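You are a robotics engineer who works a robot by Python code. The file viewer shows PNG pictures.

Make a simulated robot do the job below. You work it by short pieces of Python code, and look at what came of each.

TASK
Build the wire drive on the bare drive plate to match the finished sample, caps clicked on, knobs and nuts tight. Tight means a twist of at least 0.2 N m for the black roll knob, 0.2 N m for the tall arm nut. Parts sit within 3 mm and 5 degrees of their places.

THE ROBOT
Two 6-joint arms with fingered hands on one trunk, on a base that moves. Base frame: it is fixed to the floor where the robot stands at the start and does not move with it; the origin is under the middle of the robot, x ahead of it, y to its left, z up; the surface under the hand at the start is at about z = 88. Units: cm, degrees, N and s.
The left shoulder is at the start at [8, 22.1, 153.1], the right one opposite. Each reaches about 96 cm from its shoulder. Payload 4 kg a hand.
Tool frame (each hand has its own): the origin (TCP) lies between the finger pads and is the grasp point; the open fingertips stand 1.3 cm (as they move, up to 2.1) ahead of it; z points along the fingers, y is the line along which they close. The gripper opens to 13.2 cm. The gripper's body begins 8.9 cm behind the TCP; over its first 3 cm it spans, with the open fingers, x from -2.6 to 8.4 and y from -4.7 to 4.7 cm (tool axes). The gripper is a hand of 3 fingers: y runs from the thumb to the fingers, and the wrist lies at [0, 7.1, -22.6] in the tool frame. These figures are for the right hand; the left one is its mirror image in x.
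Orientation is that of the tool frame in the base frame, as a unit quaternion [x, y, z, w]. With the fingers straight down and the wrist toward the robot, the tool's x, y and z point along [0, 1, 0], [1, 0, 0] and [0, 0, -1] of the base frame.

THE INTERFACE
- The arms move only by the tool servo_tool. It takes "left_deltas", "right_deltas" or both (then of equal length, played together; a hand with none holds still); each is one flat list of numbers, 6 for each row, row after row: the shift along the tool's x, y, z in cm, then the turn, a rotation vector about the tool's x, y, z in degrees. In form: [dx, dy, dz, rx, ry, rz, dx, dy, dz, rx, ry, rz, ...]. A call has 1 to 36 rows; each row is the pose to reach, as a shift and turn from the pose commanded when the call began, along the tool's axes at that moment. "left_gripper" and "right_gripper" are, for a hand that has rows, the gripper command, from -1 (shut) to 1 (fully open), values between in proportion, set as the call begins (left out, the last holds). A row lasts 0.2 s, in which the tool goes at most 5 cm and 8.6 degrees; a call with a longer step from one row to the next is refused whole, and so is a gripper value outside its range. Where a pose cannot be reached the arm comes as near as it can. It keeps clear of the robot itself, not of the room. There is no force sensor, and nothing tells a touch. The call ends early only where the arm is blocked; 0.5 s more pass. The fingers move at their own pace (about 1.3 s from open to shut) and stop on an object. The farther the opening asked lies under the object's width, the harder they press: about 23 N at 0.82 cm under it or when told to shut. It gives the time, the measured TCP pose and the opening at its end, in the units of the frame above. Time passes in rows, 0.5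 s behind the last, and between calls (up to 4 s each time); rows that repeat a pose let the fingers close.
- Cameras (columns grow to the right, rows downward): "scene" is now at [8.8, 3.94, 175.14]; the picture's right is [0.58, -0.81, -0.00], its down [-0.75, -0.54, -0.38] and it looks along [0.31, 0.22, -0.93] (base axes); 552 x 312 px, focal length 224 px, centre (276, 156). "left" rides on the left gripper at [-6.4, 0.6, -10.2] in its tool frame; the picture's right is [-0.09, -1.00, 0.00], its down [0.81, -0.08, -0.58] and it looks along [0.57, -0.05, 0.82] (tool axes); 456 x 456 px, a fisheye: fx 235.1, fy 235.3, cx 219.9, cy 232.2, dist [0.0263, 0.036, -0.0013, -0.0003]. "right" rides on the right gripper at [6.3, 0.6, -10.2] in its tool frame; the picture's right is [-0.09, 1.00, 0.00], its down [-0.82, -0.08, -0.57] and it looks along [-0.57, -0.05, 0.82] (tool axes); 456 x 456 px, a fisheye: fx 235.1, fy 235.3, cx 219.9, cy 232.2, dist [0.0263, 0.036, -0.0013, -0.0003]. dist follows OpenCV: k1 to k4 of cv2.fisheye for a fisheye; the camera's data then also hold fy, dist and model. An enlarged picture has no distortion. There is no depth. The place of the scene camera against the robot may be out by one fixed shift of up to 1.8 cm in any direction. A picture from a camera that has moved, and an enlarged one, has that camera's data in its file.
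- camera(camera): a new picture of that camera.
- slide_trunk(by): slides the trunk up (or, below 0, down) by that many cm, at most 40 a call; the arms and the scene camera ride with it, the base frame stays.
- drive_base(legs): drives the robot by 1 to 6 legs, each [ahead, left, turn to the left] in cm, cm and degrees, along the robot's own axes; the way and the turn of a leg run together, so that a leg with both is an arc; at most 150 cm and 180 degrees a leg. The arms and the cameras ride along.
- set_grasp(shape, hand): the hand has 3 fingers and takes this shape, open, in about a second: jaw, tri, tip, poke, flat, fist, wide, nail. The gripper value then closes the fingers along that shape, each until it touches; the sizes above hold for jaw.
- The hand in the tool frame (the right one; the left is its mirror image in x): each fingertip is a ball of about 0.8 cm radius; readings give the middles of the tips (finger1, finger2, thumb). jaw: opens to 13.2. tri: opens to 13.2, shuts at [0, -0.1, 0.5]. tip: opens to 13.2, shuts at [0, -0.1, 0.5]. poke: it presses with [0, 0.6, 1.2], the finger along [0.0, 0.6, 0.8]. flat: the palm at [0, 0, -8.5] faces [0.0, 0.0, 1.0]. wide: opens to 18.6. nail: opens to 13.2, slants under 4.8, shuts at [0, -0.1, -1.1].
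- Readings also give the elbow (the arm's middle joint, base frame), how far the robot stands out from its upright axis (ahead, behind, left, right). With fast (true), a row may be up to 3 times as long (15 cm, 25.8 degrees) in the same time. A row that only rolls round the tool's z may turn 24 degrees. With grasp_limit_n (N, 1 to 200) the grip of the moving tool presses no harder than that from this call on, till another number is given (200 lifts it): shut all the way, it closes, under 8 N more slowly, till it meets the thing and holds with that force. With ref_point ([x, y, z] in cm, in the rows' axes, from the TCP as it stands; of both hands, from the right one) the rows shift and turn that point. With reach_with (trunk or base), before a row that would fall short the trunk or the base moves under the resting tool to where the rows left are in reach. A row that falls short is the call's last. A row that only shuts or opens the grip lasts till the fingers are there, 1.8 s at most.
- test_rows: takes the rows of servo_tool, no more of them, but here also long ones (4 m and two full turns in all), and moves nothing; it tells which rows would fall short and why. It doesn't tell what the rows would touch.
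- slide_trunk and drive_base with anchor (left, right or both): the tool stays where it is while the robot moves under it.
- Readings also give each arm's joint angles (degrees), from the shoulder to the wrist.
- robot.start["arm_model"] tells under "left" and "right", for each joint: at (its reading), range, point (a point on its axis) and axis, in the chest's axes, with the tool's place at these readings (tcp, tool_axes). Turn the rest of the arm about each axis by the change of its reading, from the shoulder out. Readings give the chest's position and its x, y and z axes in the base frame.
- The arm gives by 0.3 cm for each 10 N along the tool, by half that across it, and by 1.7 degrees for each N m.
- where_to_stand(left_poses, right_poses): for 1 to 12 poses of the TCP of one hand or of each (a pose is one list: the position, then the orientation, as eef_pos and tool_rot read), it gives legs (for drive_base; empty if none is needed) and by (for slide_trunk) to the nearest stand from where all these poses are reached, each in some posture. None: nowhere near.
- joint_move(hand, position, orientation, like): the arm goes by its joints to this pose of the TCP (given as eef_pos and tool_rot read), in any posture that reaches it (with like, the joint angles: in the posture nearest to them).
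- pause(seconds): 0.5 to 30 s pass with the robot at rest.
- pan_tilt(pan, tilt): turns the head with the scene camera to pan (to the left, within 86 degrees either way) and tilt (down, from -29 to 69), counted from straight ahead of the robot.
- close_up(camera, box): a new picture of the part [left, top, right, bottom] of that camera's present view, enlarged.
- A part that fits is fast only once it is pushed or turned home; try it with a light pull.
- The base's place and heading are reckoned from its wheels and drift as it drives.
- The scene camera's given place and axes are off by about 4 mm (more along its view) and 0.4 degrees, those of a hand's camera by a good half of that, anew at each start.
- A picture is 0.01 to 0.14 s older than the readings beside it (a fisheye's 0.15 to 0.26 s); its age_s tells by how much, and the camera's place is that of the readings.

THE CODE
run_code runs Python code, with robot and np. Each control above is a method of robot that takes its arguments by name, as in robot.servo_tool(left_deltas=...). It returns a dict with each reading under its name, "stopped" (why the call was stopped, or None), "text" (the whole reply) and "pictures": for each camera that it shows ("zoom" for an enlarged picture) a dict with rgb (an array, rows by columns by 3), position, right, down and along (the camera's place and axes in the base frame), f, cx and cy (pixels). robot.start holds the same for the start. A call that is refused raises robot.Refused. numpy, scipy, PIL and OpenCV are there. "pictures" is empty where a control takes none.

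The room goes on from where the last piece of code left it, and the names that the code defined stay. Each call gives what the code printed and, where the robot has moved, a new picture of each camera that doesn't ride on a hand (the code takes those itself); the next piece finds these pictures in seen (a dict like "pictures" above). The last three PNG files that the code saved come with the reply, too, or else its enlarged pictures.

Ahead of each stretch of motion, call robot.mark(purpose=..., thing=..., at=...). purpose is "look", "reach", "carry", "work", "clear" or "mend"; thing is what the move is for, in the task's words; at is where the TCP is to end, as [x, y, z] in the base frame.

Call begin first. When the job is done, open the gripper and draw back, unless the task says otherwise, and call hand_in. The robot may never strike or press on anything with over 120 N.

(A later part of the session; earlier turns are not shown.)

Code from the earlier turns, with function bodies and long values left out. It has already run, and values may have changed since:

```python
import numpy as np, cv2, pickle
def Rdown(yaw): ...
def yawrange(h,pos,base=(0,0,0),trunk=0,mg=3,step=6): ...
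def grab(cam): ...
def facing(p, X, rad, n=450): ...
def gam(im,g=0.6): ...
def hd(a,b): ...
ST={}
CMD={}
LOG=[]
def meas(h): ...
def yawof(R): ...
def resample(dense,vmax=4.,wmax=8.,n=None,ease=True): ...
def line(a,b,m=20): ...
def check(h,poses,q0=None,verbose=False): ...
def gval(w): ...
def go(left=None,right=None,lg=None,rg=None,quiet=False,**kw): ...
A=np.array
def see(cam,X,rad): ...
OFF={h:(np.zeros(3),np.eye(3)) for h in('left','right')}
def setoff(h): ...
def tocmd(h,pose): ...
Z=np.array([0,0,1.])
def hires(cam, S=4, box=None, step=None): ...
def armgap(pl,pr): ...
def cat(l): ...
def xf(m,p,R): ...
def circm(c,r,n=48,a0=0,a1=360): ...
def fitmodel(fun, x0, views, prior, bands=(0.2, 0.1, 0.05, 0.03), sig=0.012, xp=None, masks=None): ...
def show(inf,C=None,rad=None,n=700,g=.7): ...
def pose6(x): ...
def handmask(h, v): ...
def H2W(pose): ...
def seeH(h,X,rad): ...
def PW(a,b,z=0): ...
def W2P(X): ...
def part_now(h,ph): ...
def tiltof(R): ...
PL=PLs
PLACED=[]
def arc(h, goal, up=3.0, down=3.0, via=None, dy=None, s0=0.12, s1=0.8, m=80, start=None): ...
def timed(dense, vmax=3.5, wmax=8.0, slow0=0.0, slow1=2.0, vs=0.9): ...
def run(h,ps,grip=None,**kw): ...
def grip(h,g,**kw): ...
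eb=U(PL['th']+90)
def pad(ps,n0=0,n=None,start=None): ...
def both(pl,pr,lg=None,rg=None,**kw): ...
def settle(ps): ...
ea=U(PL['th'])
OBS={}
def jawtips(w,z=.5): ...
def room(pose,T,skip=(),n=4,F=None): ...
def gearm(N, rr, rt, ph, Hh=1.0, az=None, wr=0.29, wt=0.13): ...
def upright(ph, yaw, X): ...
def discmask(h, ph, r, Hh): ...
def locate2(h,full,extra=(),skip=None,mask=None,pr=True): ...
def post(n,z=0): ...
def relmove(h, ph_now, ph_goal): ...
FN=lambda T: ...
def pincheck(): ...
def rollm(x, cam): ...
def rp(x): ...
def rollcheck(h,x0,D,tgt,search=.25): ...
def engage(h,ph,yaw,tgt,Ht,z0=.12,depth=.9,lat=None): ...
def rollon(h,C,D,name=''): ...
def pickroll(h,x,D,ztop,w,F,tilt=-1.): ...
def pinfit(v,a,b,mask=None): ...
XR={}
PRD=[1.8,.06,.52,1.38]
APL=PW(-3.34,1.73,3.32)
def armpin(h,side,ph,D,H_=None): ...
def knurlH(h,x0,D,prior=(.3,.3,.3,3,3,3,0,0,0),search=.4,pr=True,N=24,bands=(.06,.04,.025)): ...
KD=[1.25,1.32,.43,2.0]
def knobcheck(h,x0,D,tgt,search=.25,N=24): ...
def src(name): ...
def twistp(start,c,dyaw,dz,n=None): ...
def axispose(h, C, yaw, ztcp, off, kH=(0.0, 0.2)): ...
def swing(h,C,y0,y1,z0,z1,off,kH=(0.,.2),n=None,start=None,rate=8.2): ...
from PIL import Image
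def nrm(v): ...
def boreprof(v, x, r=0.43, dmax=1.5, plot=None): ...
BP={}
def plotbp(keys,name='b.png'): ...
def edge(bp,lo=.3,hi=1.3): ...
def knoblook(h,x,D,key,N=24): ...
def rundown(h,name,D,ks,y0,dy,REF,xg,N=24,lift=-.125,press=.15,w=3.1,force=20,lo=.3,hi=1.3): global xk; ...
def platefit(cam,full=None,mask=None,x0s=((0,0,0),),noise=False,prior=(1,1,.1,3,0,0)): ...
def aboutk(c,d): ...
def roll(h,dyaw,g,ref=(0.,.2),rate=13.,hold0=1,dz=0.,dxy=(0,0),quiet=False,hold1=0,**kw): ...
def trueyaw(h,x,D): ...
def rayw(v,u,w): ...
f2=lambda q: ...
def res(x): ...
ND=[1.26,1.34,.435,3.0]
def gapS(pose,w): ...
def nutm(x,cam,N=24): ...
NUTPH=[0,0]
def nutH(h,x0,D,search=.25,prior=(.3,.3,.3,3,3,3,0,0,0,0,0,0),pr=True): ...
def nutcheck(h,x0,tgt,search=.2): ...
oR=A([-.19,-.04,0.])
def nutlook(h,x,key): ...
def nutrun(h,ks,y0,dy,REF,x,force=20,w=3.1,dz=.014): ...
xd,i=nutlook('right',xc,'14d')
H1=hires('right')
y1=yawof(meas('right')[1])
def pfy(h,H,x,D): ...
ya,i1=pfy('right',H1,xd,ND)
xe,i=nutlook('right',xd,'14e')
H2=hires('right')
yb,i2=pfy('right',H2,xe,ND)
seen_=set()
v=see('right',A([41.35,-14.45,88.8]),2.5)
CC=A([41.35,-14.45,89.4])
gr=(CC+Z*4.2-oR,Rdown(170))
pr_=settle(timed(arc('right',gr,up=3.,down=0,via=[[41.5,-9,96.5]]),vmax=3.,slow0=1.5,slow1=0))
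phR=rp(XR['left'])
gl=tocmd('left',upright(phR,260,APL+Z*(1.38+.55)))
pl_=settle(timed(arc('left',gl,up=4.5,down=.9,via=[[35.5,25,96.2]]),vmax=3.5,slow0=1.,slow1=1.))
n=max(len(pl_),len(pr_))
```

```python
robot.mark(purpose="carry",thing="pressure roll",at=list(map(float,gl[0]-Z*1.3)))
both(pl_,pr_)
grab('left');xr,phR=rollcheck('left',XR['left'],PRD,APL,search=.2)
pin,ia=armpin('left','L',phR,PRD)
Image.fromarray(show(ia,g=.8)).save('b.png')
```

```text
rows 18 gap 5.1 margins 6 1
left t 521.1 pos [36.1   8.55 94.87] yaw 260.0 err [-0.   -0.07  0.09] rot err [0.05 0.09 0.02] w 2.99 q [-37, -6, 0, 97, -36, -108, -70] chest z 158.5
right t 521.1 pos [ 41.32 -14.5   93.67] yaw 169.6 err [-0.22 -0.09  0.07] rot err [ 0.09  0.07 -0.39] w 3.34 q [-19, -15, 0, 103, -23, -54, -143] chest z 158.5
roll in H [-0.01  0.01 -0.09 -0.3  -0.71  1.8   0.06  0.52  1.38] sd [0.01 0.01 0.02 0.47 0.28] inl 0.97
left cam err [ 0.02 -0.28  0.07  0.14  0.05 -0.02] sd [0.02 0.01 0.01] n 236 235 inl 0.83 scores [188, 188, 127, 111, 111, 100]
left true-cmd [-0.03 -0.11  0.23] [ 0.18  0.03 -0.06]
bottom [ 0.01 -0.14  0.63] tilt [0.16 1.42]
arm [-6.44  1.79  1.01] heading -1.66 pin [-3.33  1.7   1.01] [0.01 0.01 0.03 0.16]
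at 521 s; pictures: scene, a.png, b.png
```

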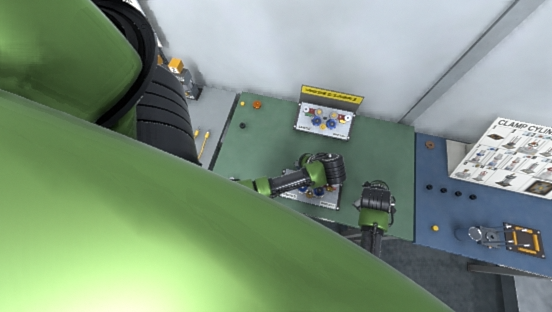

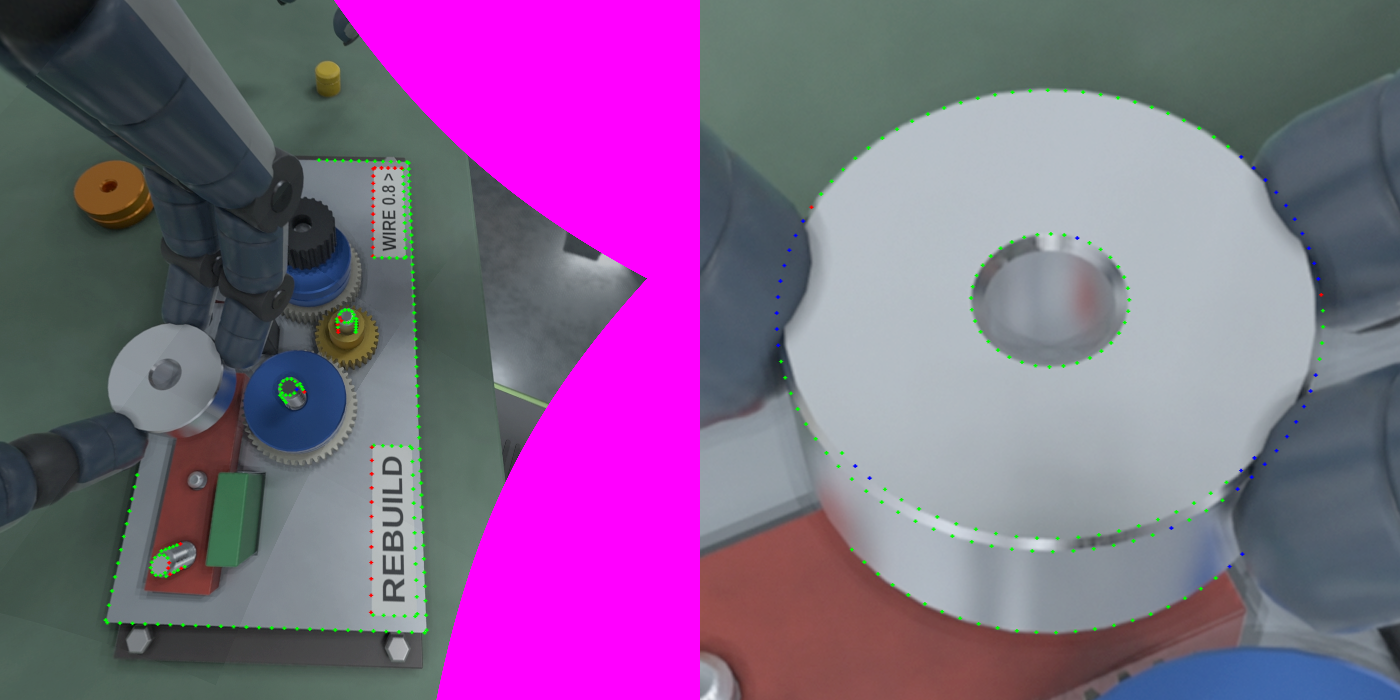

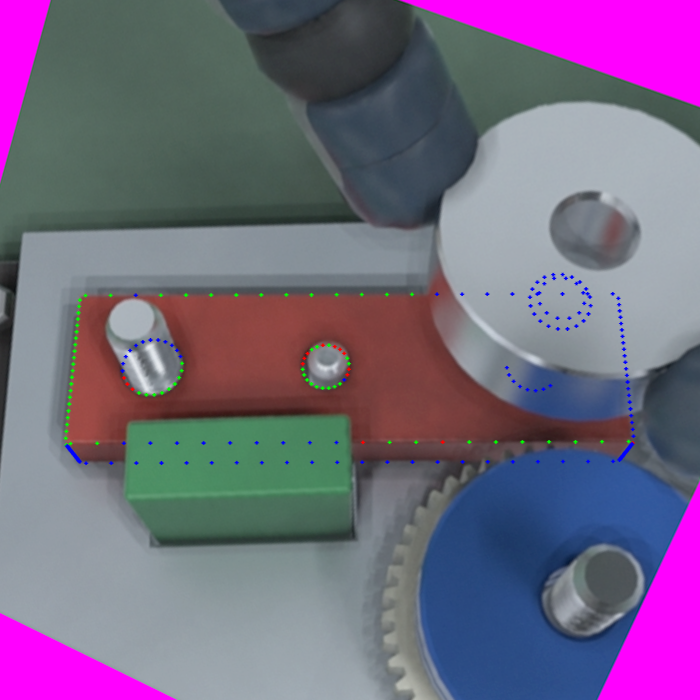

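```python
APL=PW(-3.335,1.715,3.32)
engage('left',phR,260,APL,1.38,z0=.15,depth=.68,lat=eb*.01)
grab('left');xr,phR=rollcheck('left',xr,PRD,APL,search=.15)
pin,ia=armpin('left','L',phR,PRD)
```

```text
left t 522.7 pos [36.29  8.53 93.59] yaw 259.9 err [ 0.1  -0.15  0.12] rot err [-0.03  0.04 -0.15] w 2.99 q [-37, -7, 0, 96, -36, -105, -67] chest z 158.49
   rows 7 tips [[-1.18, 2.13, 0.48], [1.21, 2.05, 0.48], [-0.01, -2.38, 0.42]]
roll in H [-0.01  0.01 -0.09 -0.32 -0.75  1.8   0.06  0.52  1.38] sd [0.01 0.01 0.02 0.45 0.29] inl 0.94
left cam err [ 0.02 -0.19  0.2   0.19  0.01 -0.06] sd [0.02 0.01 0.01] n 235 233 inl 0.83 scores [186, 186, 186, 186, 107, 90]
left true-cmd [ 0.1  -0.13  0.36] [ 0.11  0.03 -0.14]
bottom [ 0.07  0.12 -0.56] tilt [-0.04  0.03]
arm [-6.38  1.84  1.  ] heading -0.60 pin [-3.27  1.81  1.  ] [0.01 0.01 0.03 0.23]
at 523 s; pictures: scene, a.png
```

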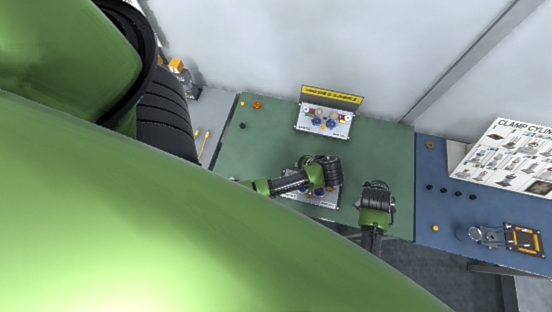

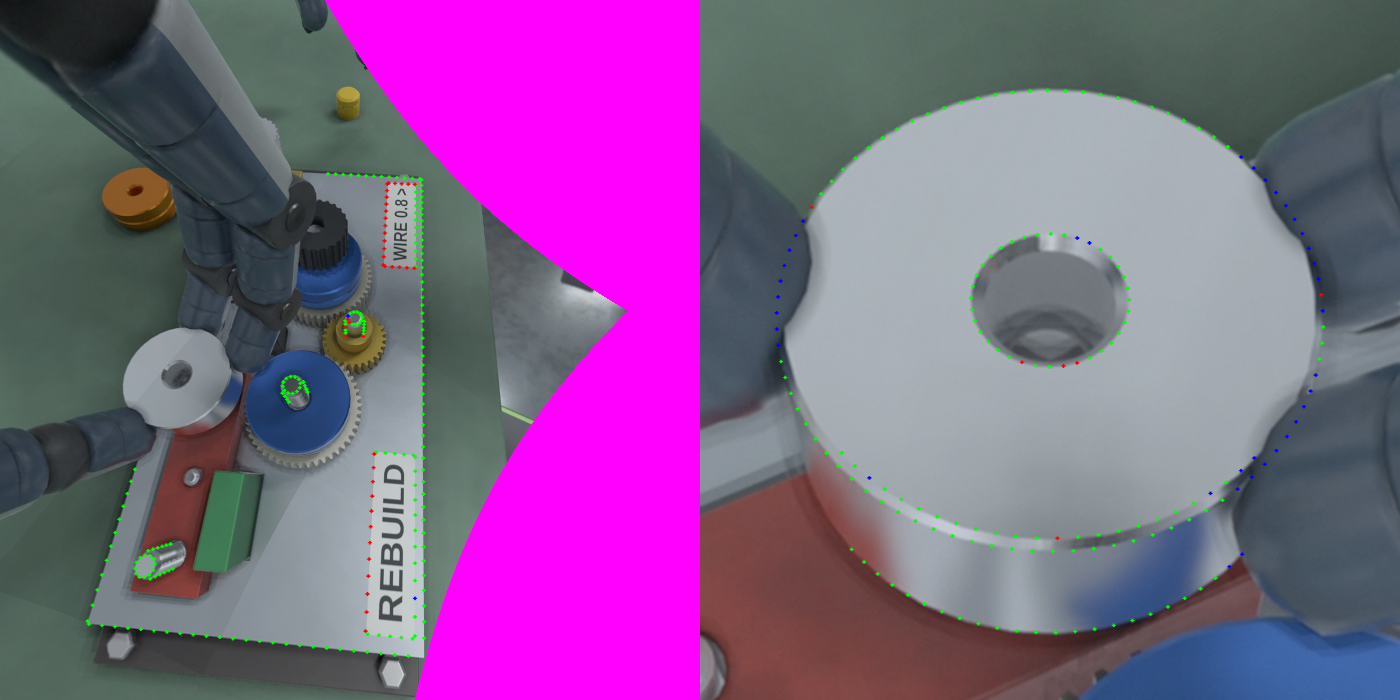

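```python
p,R=CMD['left'];g=(p-Z*.22,R);print(room((g[0]+OFF['left'][0],R),jawtips(3.9),n=4,skip=('apinL',)))
run('left',[g,g])
robot.mark(purpose="clear",thing="pressure roll",at=list(map(float,g[0])))
go(left=[g]*3,lg=gval(3.9))
Hh=hires('left');il=locate2('left',Hh,mask=lambda X,v:np.hypot(*(X-APL)[:,:2].T)>3.2);setoff('left')
x,i=rollon('left',PW(-3.27,1.82,2.39),PRD,'prollL')
Image.fromarray(np.hstack([show(il,g=.8),show(i,g=.8,rad=3.)])).save('c.png')
```

```text
[(0.16, 'blueL'), (0.69, 'black'), (1.03, 'rollL'), (1.19, 'knobR')]
left t 523.2 pos [36.18  8.7  93.37] yaw 259.9 err [-0.01  0.02  0.12] rot err [-0.03  0.04 -0.15] w 2.99 q [-37, -7, 0, 95, -36, -105, -67] chest z 158.49
   rows 2 tips [[-1.18, 2.13, 0.48], [1.21, 2.05, 0.48], [-0.01, -2.38, 0.42]]
left t 524.5 pos [36.29  8.65 93.39] yaw 259.9 err [ 0.1  -0.03  0.14] rot err [-0.03  0.04 -0.15] w 3.7 q [-37, -7, 0, 95, -36, -105, -67] chest z 158.5
left cam err [ 0.06 -0.12  0.17  0.03 -0.01  0.  ] sd [0.02 0.01 0.01] n 241 237 inl 0.83 scores [190, 190, 190, 190, 114, 109]
left true-cmd [ 0.1  -0.05  0.22] [ 0.09  0.   -0.14]
prollL top [-3.36  1.86  2.35] tilt [ 0.34 -2.76]
at 525 s; pictures: scene, c.png
```

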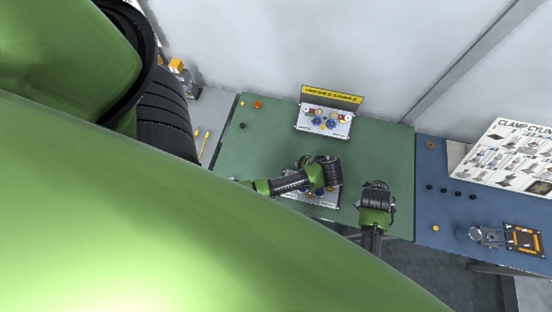

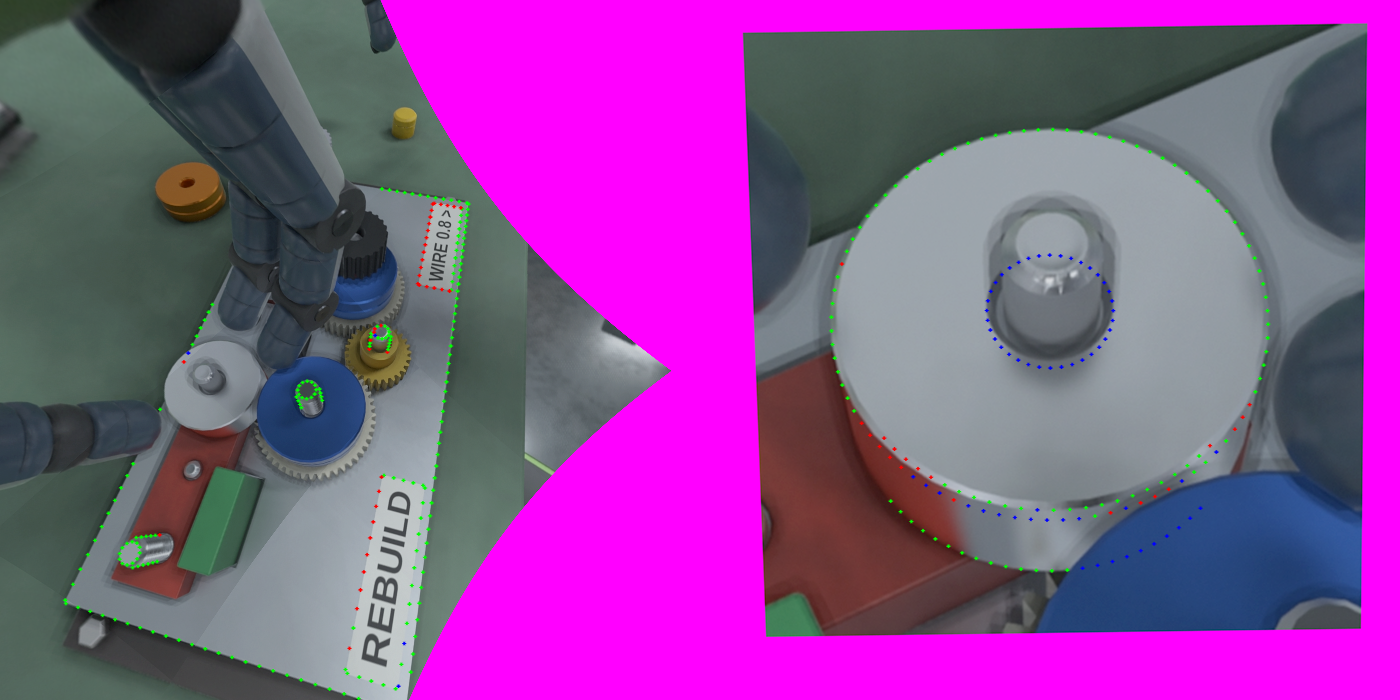

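```python
for d in((-3.3,1.9,2.39),(-3.27,1.88,2.45)):
    x,i=rollon('left',PW(*d),PRD,'prollL');print((np.abs(i['e'][i['w']>0])<.015).mean())
OBS['prollL']=('c',-3.28,1.85,1.8,1,2.42);PLACED.append(((-5.15,-.05,.9),(-1.35,3.75,2.45)))
KB=A([41.6,46.,89.9]);print(yawrange('left',KB,trunk=5.3,step=3),yawrange('left',post('rollL',.3),trunk=5.3,step=3))
grab('scene');v=see('scene',KB,3.);x,sd,inf=fitmodel(lambda x,k:xf(circm((0,0,0),1.3,48),*pose6(x[:6])),np.r_[KB,0,0,0],[v],(.5,.5,0,0,0,0),bands=(.4,.2,.1));print(x[:3])
Image.fromarray(np.hstack([show(i,g=.8,rad=3.),show(inf[0],g=.8,rad=3.)])).save('c.png')
```

```text
prollL top [-3.34  1.89  2.38] tilt [ 0.43 -0.22]
0.896
prollL top [-3.35  1.89  2.38] tilt [ 0.41 -0.2 ]
0.896
[(224, 356), (434, 566)] [(154, 262), (394, 499)]
[41.62 46.02 89.9 ]
at 525 s; pictures: c.png
```

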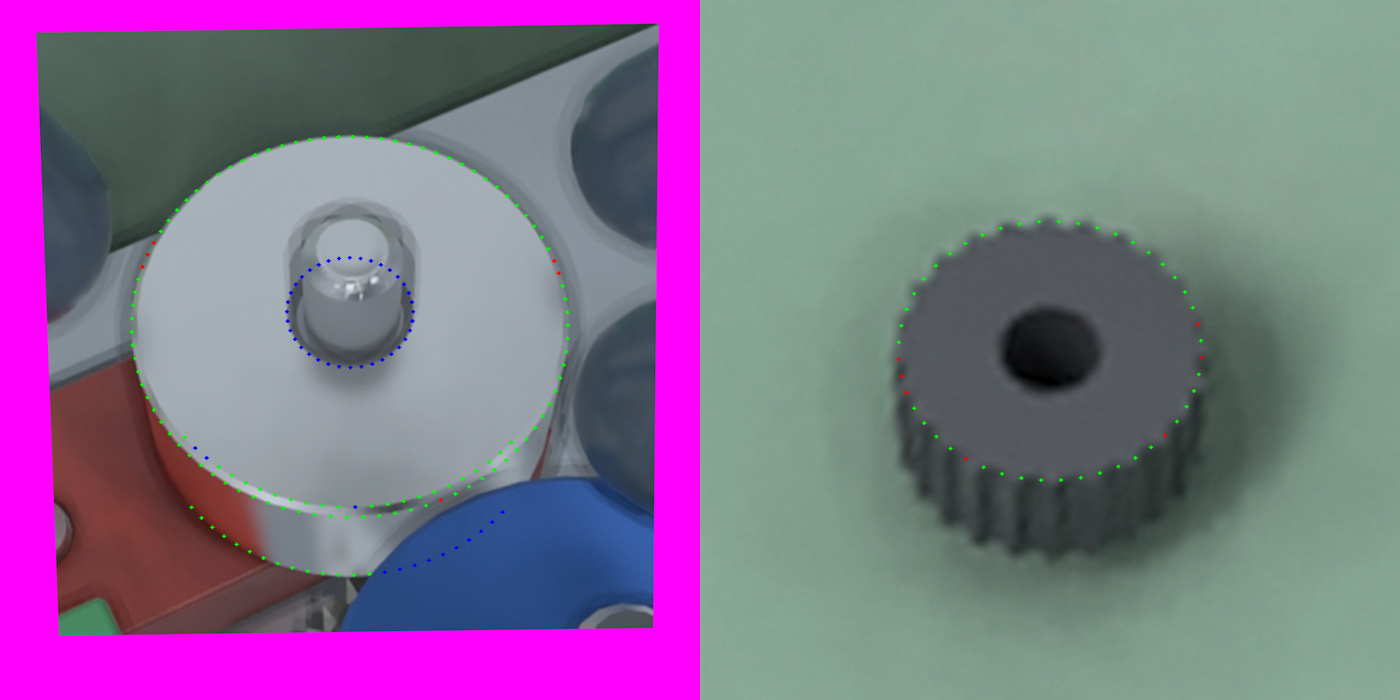

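```python
oL=A([-.04,0,.09])
goal=axispose('left',KB,259,92.2,oL)
d=arc('left',goal,up=2.8,down=1.5,via=[[38.5,28,96.]])
ps=settle(timed(d,vmax=3.8,slow0=1.,slow1=.6));print(len(ps),check('left',ps)[0],[room((p+oL,R),jawtips(3.7),n=1) for p,R in ps[:7]])
robot.mark(purpose="reach",thing="black roll knob",at=list(map(float,goal[0]-Z*2.5)))
run('left',ps)
grab('left');xk,i=knurlH('left',[0,.2,-2.3,0,0,0],KD,search=.45)
Image.fromarray(show(i,g=.6,rad=2.4)).save('c.png')
```

```text
17 7.199411983197933 [[(0.63, 'blueL')], [(1.24, 'rollL')], [(1.74, 'apinL')], [(2.5, 'apinL')], [(2.35, 'studL')], [(4.53, 'studL')], [(6.83, 'plate')]]
left t 528.3 pos [41.68 46.22 92.15] yaw 259.0 err [0.   0.02 0.04] rot err [ 0.1  -0.13 -0.02] w 3.87 q [28, -2, 0, 88, -34, -63, -119] chest z 158.47
   rows 17 tips [[-1.21, 2.68, 0.63], [1.27, 2.68, 0.49], [-0.02, -2.75, 0.4]]
knurl in H [ 0.02  0.22 -2.3   4.33 -0.01 -0.63  1.25  1.32  0.43] sd [0.03 0.   0.05 0.28 0.7  0.67] score 145
at 528 s; pictures: scene, c.png
```

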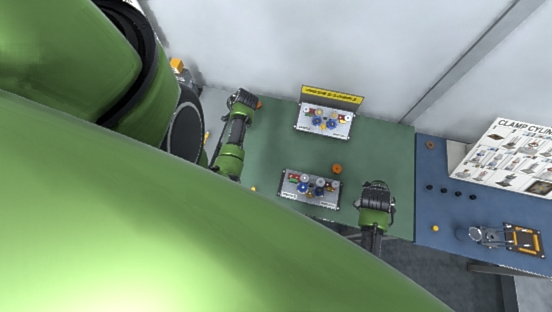

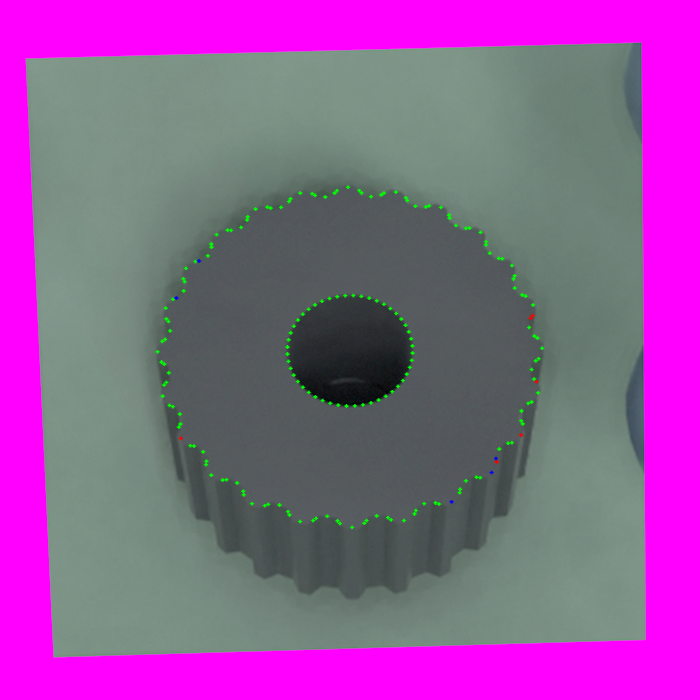

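```python
KD=[1.26,1.337,.435,2.0]
grab('left');xk,i=knurlH('left',xk,KD,search=0)
g=relmove('left',(xk[:3],np.eye(3)),(A([0,.24,.13]),np.eye(3)))
run('left',settle(timed(line(CMD['left'],g),vs=.6,slow1=3)),gval(3.2))
grab('left');xk,i=knurlH('left',[0,.24,.13,0,0,0],KD,search=.3)
if -.08<xk[2]<.35 and abs(xk[0])<.22 and abs(xk[1]-.24)<.22:
    grip('left',-1,grasp_limit_n=13)
    grab('left');xk,i=knurlH('left',xk,KD,search=.3)
Image.fromarray(show(i,g=.6,rad=2.4)).save('c.png')
```

```text
knurl in H [-0.04  0.21 -2.4   4.46 -0.13 -0.65  1.26  1.34  0.43] sd [0.03 0.   0.05 0.27 0.67 0.65] score 148
left t 529.8 pos [41.8  46.25 89.63] yaw 259.0 err [0.08 0.03 0.05] rot err [ 0.1  -0.13 -0.02] w 3.3 q [28, -1, 0, 83, -36, -59, -116] chest z 158.47
   rows 7 tips [[-1.2, 2.41, 0.52], [1.18, 2.38, 0.54], [0.0, -2.49, 0.46]]
knurl in H [ 0.06  0.25  0.11  4.28  0.2  -0.47  1.26  1.34  0.43] sd [0.02 0.   0.04 0.24 0.52 0.49] score 168
left t 531.3 pos [41.8  46.28 89.63] yaw 259.0 err [0.08 0.06 0.05] rot err [ 0.1  -0.13 -0.02] w 1.75 q [28, -1, 0, 83, -36, -59, -116] chest z 158.47
   tips [[-1.19, 1.58, 0.49], [1.21, 1.61, 0.46], [-0.02, -1.7, 0.4]]
knurl in H [-0.    0.15  0.2   3.29 -1.53 -0.59  1.26  1.34  0.43] sd [0.03 0.   0.05 0.26 0.63 0.56] score 135
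at 531 s; pictures: scene, c.png
```

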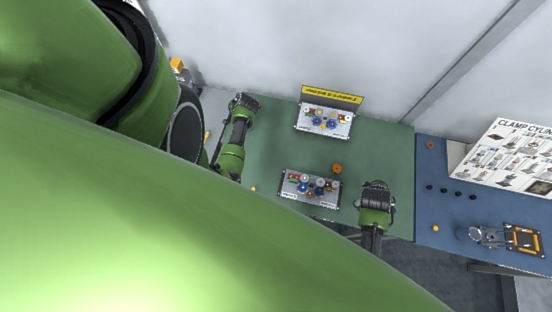

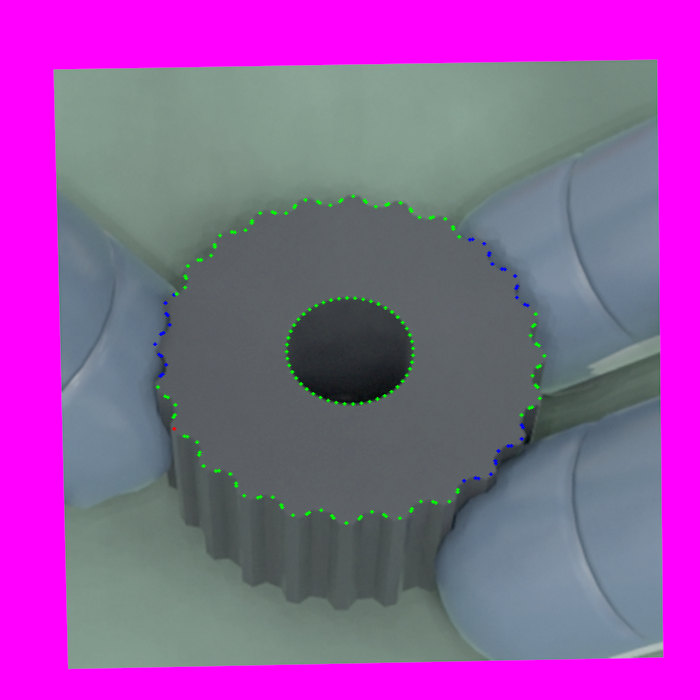

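```python
def knobm(x,N=24):
    p,R=pose6(x[:6]);g=gearm(N,x[6],x[7],0,wr=.36,wt=.17)
    m=np.abs((np.degrees(np.arctan2(g[0][:,1],g[0][:,0]))+NUTPH[0]-NUTPH[1]+180)%360-180)<50
    return xf(cat([g,circm((0,0,0),x[8],48),(g[0][m]-Z*x[9],g[1][m])]),p,R)
def knobH2(h,x0,search=.25,pr=True,prior=(.3,.3,.3,3,3,3,0,0,0,0)):
    x,i=knurlH(h,x0,KD,search=search,pr=False);v=seeH(h,x[:3]-Z*.8,2.1);hm=handmask(h,v);c=v['position']-x[:3];NUTPH[:]=[x[3],np.degrees(np.arctan2(c[1],c[0]))]
    x,sd,inf=fitmodel(lambda x,k:knobm(x),np.r_[x[:6],KD],[v],prior,bands=(.08,.05,.03,.025),masks=[hm])
    if pr: print('knob in H',np.round(x,3),'sd',np.round(sd[:6],2))
    return x,inf[0]
def knobcheck2(h,x0,tgt,search=.2):
    Hh=hires(h);x,ib=knobH2(h,x0,search=search);ph=pose6(x[:6])
    il=locate2(h,Hh,mask=discmask(h,ph,1.45,2.));setoff(h)
    p,R=part_now(h,ph);print('bottom',W2P(p-R[:,2]*2.)-W2P(tgt),'top',W2P(p)-W2P(tgt)*[1,1,0],'tilt',tiltof(R),'phase %.1f'%(hd(p,p+R[:,0])%15))
    Image.fromarray(np.hstack([show(il,g=.8),show(ib,g=.55,rad=2.6)])).save('c.png');return x,ph
xk,i=knobH2('left',xk,search=0);phK=pose6(xk[:6]);CL=post('rollL')
OFF['left']=(A([.05,-.07,.22]),np.eye(3))
goal=tocmd('left',upright(phK,257,CL+Z*2.6))
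d=arc('left',goal,up=4.,down=.9,via=[[37,27,96.6]])
ps=settle(timed(d,vmax=3.6,slow0=1.,slow1=1.));print(len(ps),check('left',ps)[0],[room((p+OFF['left'][0],R),jawtips(1.7),n=1) for p,R in ps[-6:]],armgap(goal,CMD['right']))
robot.mark(purpose="carry",thing="black roll knob",at=list(map(float,goal[0]-Z*1.7)))
run('left',ps)
xk,phK=knobcheck2('left',xk,CL)
```

```text
knob in H [-0.01  0.15  0.17  3.33 -1.7  -0.62  1.26  1.34  0.43  2.  ] sd [0.03 0.   0.05 0.26 0.64 0.58]
19 4.555715166929616 [[(2.35, 'rollL')], [(1.87, 'rollL')], [(2.07, 'rollL')], [(1.78, 'rollL')], [(1.67, 'rollL')], [(1.67, 'rollL')]] (np.float64(5.0), 3, 3)
left t 535.3 pos [32.46  7.19 96.07] yaw 257.1 err [-0.22 -0.16  0.25] rot err [-0.07 -0.02  0.14] w 1.66 q [-43, -11, 0, 104, -35, -110, -67] chest z 158.43
   rows 19 tips [[-1.19, 1.58, 0.49], [1.22, 1.5, 0.5], [-0.02, -1.82, 0.4]]
knob in H [-0.    0.11  0.21  3.18  0.24 -1.14  1.26  1.34  0.43  2.  ] sd [0.02 0.   0.03 0.26 0.44 0.36]
left cam err [ 0.05  0.    0.31  0.22 -0.04 -0.01] sd [0.03 0.03 0.02] n 175 173 inl 0.86 scores [148, 148, 148, 102, 99, 91]
left true-cmd [-0.02 -0.02  0.47] [ 0.09 -0.02 -0.06]
bottom [-0.07 -0.09  0.88] top [-0.11 -0.03  6.9 ] tilt [-1.68  0.92] phase 5.1
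at 535 s; pictures: scene, c.png
```

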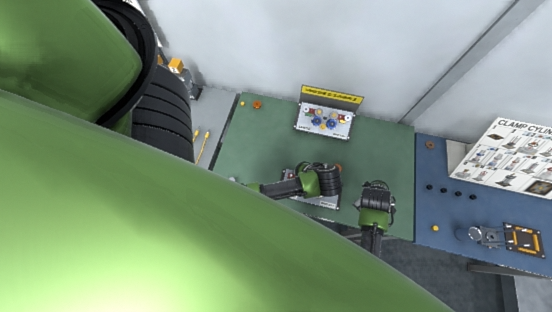

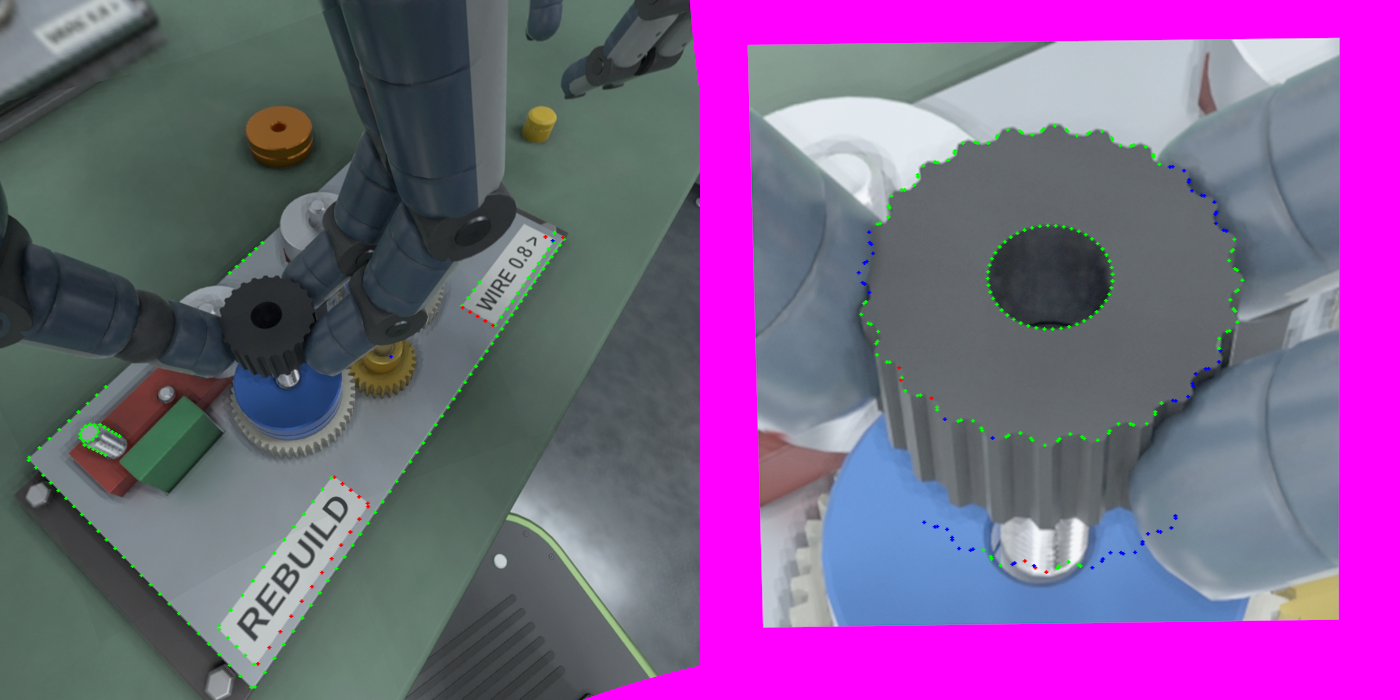

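```python
def knobH2(h,x0,search=.25,pr=True,prior=(.3,.3,.3,3,3,3,0,0,0,0)):
    x,i=knurlH(h,x0,KD,search=search,pr=False);v=seeH(h,x[:3]-Z*.6,1.9);hm=handmask(h,v);c=v['position']-x[:3];NUTPH[:]=[x[3],np.degrees(np.arctan2(c[1],c[0]))]
    x,sd,inf=fitmodel(lambda x,k:knobm(x),np.r_[x[:6],KD[:3],KH],[v],prior,bands=(.08,.05,.03,.025),masks=[hm])
    if pr: print('knob in H',np.round(x,3),'sd',np.round(sd[:6],2))
    return x,inf[0]
KH=1.31
x_,i=knobH2('left',[0,.13,.18,0,-1,0],search=.1,prior=(.3,.3,.3,3,3,3,0,0,0,.1))
xk,phK=knobcheck2('left',[0,.13,.18,0,-1,0],CL,search=.1)
```

```text
knob in H [-0.01  0.1   0.21  3.15  0.24 -0.76  1.26  1.34  0.43  1.27] sd [0.03 0.   0.04 0.26 0.45 0.49]
knob in H [-0.04  0.1   0.17  3.14  0.1  -0.37  1.26  1.34  0.43  1.31] sd [0.02 0.   0.03 0.25 0.43 0.34]
left cam err [ 0.05  0.    0.31  0.21 -0.04 -0.01] sd [0.03 0.03 0.02] n 175 173 inl 0.86 scores [147, 147, 147, 102, 100, 90]
left true-cmd [-0.02 -0.02  0.47] [ 0.09 -0.02 -0.05]
bottom [-0.04 -0.03  0.84] top [-0.1  -0.    6.86] tilt [-1.72  0.15] phase 5.1
at 535 s; pictures: c.png
```

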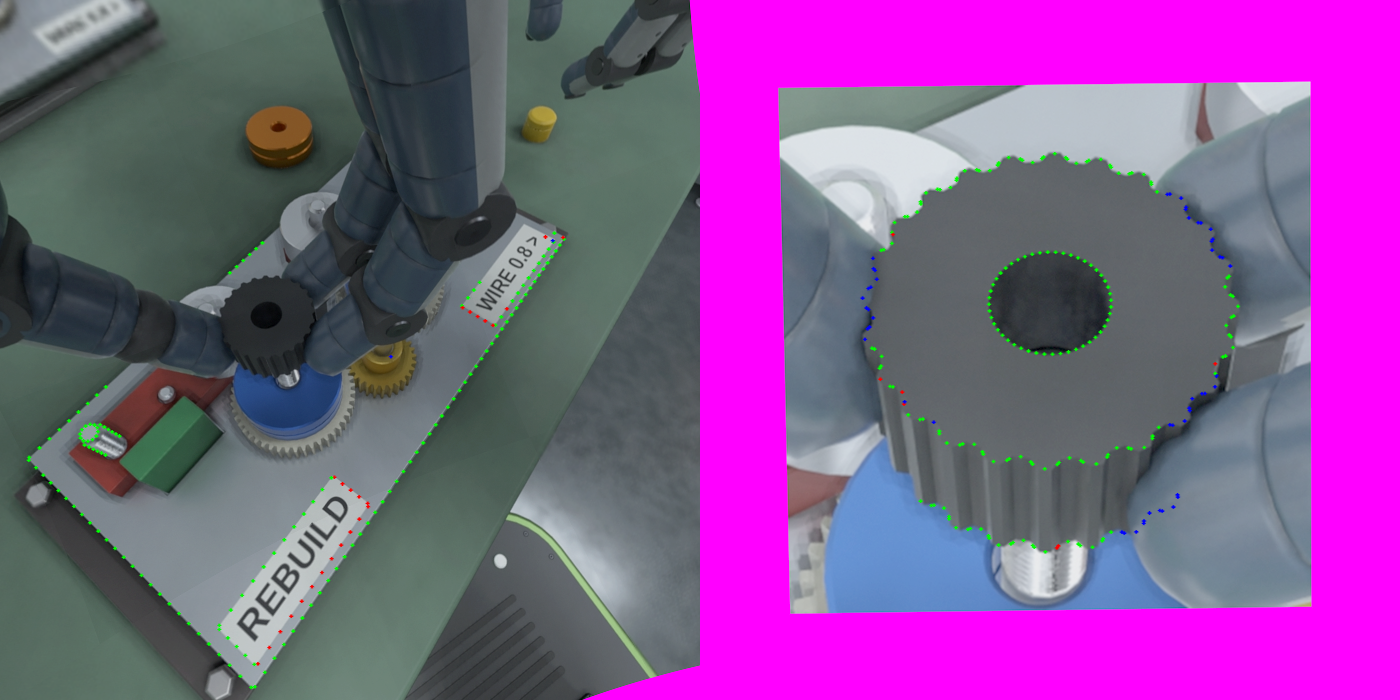

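```python
g=tocmd('left',upright(phK,257,CL+Z*2.3));g=(g[0],Rdown(257))
p,R=H2W(g);g=(g[0]+(CL+Z*2.3-OFF['left'][0]-(p+R@phK[0])),g[1])
run('left',resample(line(CMD['left'],g),n=2)+[g,g])
xk,phK=knobcheck2('left',xk,CL,search=0)
```

```text
left t 536.1 pos [32.65  7.   95.46] yaw 257.0 err [-0.06 -0.27  0.18] rot err [-0.11  0.01  0.03] w 1.66 q [-44, -10, 0, 101, -36, -110, -67] chest z 158.43
   rows 4 tips [[-1.19, 1.58, 0.49], [1.22, 1.5, 0.5], [-0.02, -1.82, 0.4]]
knob in H [-0.04  0.1   0.16  3.17 -0.02 -0.34  1.26  1.34  0.43  1.31] sd [0.02 0.   0.03 0.26 0.44 0.36]
left cam err [ 0.01 -0.13  0.03  0.04 -0.03 -0.05] sd [0.02 0.02 0.02] n 175 175 inl 0.91 scores [159, 159, 159, 159, 100, 100]
left true-cmd [-0.03 -0.11  0.24] [-0.16 -0.06 -0.1 ]
bottom [ 0.08 -0.04  0.06] top [ 0.08 -0.03  6.08] tilt [-0.06  0.27] phase 5.1
at 536 s; pictures: scene, c.png
```

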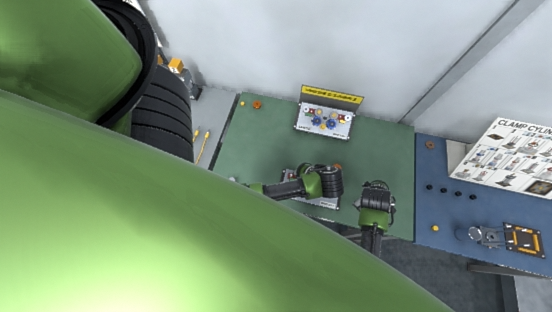

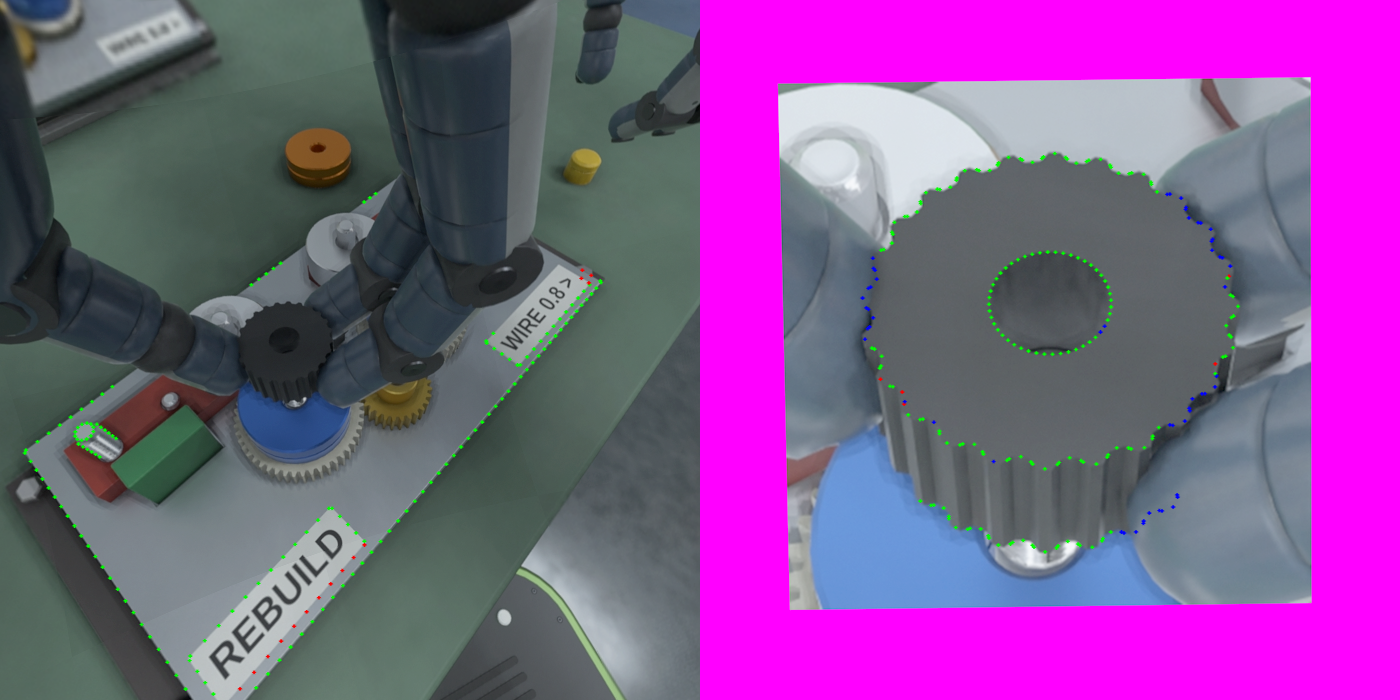

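```python
p,R=CMD['left'];p1=p-ea*.07+eb*.035
run('left',[(p1,R)]+[(p1-Z*d,R) for d in(.15,.35,.55,.55)])
xk,phK=knobcheck2('left',xk,CL,search=0)
```

```text
left t 537.4 pos [32.82  7.23 94.97] yaw 257.0 err [ 0.1  -0.11  0.24] rot err [-0.23  0.03  0.03] w 1.66 q [-43, -10, 0, 101, -36, -109, -66] chest z 158.43
   rows 5 tips [[-1.19, 1.58, 0.49], [1.22, 1.5, 0.5], [-0.02, -1.82, 0.4]]
knob in H [-0.03  0.1   0.17  3.21  0.04 -0.32  1.26  1.34  0.43  1.31] sd [0.02 0.   0.03 0.26 0.44 0.37]
left cam err [-0.01 -0.12  0.01  0.15 -0.02 -0.05] sd [0.02 0.02 0.01] n 179 179 inl 0.91 scores [162, 162, 162, 162, 100, 99]
left true-cmd [ 0.01 -0.05  0.32] [-0.08 -0.1  -0.09]
bottom [-0.04  0.05 -0.4 ] top [-0.04  0.06  5.62] tilt [-0.05  0.22] phase 5.1
at 537 s; pictures: scene, c.png
```

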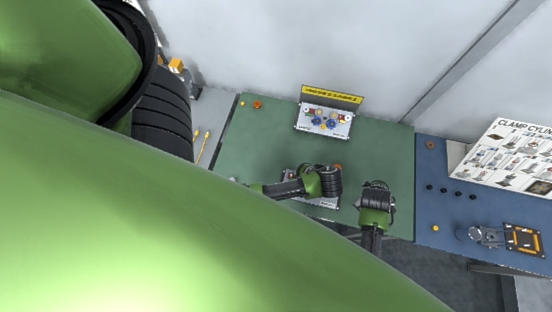

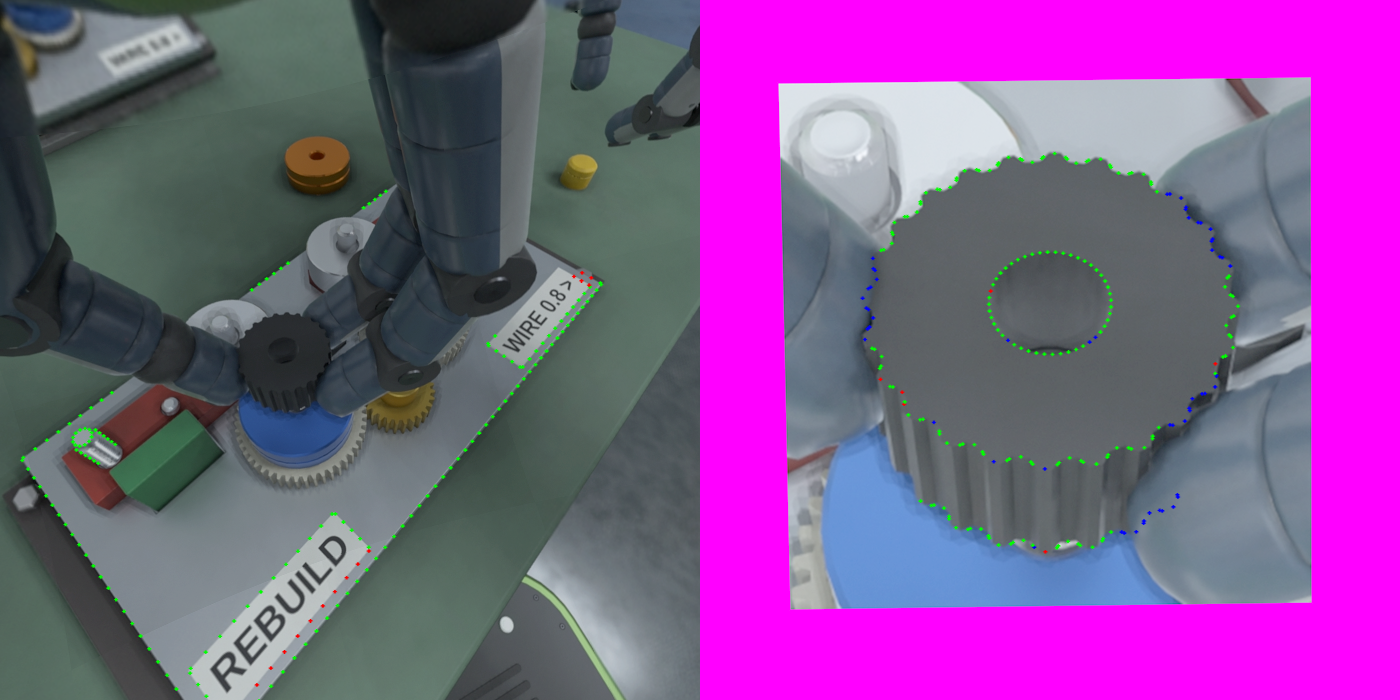

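```python
p,R=CMD['left'];p1=p+ea*.025-eb*.03
run('left',[(p1-Z*d,R) for d in(.25,.55,.8,.95,.95)])
xk,phK=knobcheck2('left',xk,CL,search=0)
for y in(264,262,260,156,154,152,150): print(y,np.round(check('left',twistp(CMD['left'],CL,y-257,0))[0],1))
print([room((p+A([0,-.05,-.3]),R),jawtips(3.1),n=1,skip=('rollL',)) for p,R in twistp(CMD['left'],CL,-104,0)[::2]])
```

```text
left t 539.0 pos [32.69  7.3  94.16] yaw 257.0 err [-0.01 -0.01  0.38] rot err [-0.23  0.03  0.03] w 1.73 q [-43, -10, 0, 99, -36, -108, -65] chest z 158.43
   rows 5 tips [[-1.21, 1.54, 0.42], [1.21, 1.44, 0.45], [0.01, -1.67, 0.39]]
knob in H [-0.04  0.07  0.24  3.13  0.04 -0.13  1.26  1.34  0.43  1.31] sd [0.02 0.   0.03 0.27 0.44 0.36]
left cam err [ 0.05 -0.15  0.13  0.06 -0.07 -0.08] sd [0.02 0.02 0.02] n 175 175 inl 0.92 scores [161, 161, 161, 161, 105, 105]
left true-cmd [ 0.01 -0.1   0.41] [-0.07 -0.07 -0.08]
bottom [ 0.02  0.03 -1.18] top [0.02 0.03 4.84] tilt [-0.08  0.07] phase 5.1
264 3.0
262 4.0
260 5.1
156 4.1
154 0.5
152 -3.1
150 -6.7
[[(0.3, 'blueL')], [(0.2, 'pinion')], [(-0.01, 'prollL')], [(-0.04, 'prollL')], [(-0.06, 'apinL')], [(-0.04, 'prollL')], [(0.21, 'prollL')], [(0.27, 'blueL')]]
at 539 s; pictures: scene, c.png
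```

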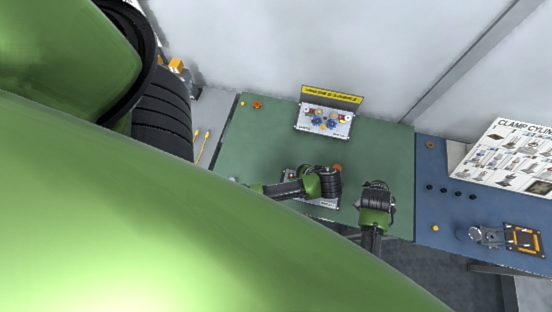

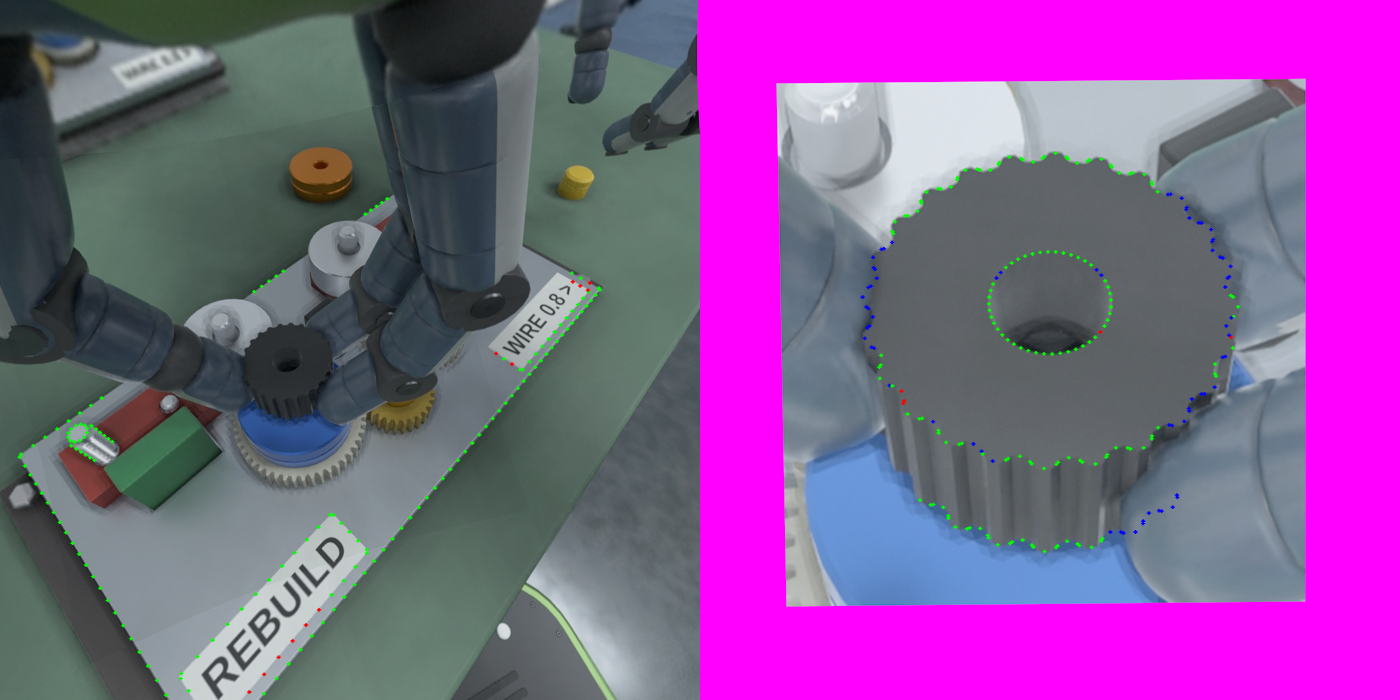

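```python
def knobrun(h,name,ks,y0,y1,REF,x,force=20,w=3.1,dz=.01,stop=.0):
    for k in ks:
        roll(h,y0-yawof(CMD[h][1]),gval(w),REF,rate=17,hold0=0,dz=dz,quiet=True)
        xa,_=knoblook(h,x,KD,'%s%da'%(name,k))
        roll(h,y1-y0,-1,REF,rate=14,hold0=1,quiet=True,grasp_limit_n=force)
        x,i=knoblook(h,xa,KD,'%s%db'%(name,k));e=edge(BP['%s%db'%(name,k)])
        print('   stroke',k,'phase change %.1f'%((x[3]-xa[3]+7.5)%15-7.5),'sank %.3f'%(edge(BP['%s%da'%(name,k)])-e))
        if e<stop or abs(x[0])>.3 or abs(x[1]-.2)>.3 or x[2]<-.15: break
    return x,i
REFL=(.03,.12)
robot.mark(purpose="work",thing="black roll knob",at=list(map(float,CMD['left'][0])))
x_,_=knoblook('left',xk,KD,'B1a')
roll('left',156-yawof(CMD['left'][1]),-1,REFL,rate=12,hold0=0,quiet=True,grasp_limit_n=16)
xk,i=knoblook('left',xk,KD,'B1b')
xk,i=knobrun('left','B',range(2,5),262.5,156,REFL,xk)
plotbp(['B1a','B1b','B2b','B3b','B4b'])
```

```text
B1a in H [-0.    0.08  0.31  3.13  0.21 -0.72] edge 1.06 yaw 257.0 lag 0.03 err [-0.01 -0.01  0.38] w 1.73
B1b in H [-0.04  0.13  0.3   4.46  0.03 -0.27] edge 1.055 yaw 156.2 lag 0.17 err [-0.1  -0.16  0.31] w 1.72
B2a in H [-0.05  0.07  0.52  4.06  0.6  -0.74] edge 1.295 yaw 262.5 lag 0.05 err [-0.11 -0.05  0.06] w 3.07
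B2b in H [-0.09  0.14  0.48  4.46  0.17 -0.22] edge 1.295 yaw 156.0 lag 0.01 err [-0.04 -0.07 -0.  ] w 1.66
   stroke 2 phase change 0.4 sank 0.000
B3a in H [ 0.    0.09  0.49  3.86  0.72 -0.91] edge 0.975 yaw 262.7 lag 0.16 err [-0.08 -0.11  0.12] w 3.18
B3b in H [-0.07  0.13  0.48  3.47 -0.07 -0.37] edge 1.295 yaw 156.2 lag 0.17 err [ 0.06 -0.06  0.07] w 1.77
   stroke 3 phase change -0.4 sank -0.320
B4a in H [ 0.04  0.11  0.44  2.65  0.4  -0.72] edge 0.955 yaw 262.5 lag 0.05 err [ 0.04 -0.03  0.1 ] w 3.25
B4b in H [-0.05  0.12  0.42  1.28  0.03 -0.19] edge 1.27 yaw 156.1 lag 0.08 err [-0.04  0.01  0.1 ] w 1.94
   stroke 4 phase change -1.4 sank -0.315
at 561 s; pictures: scene, b.png
```

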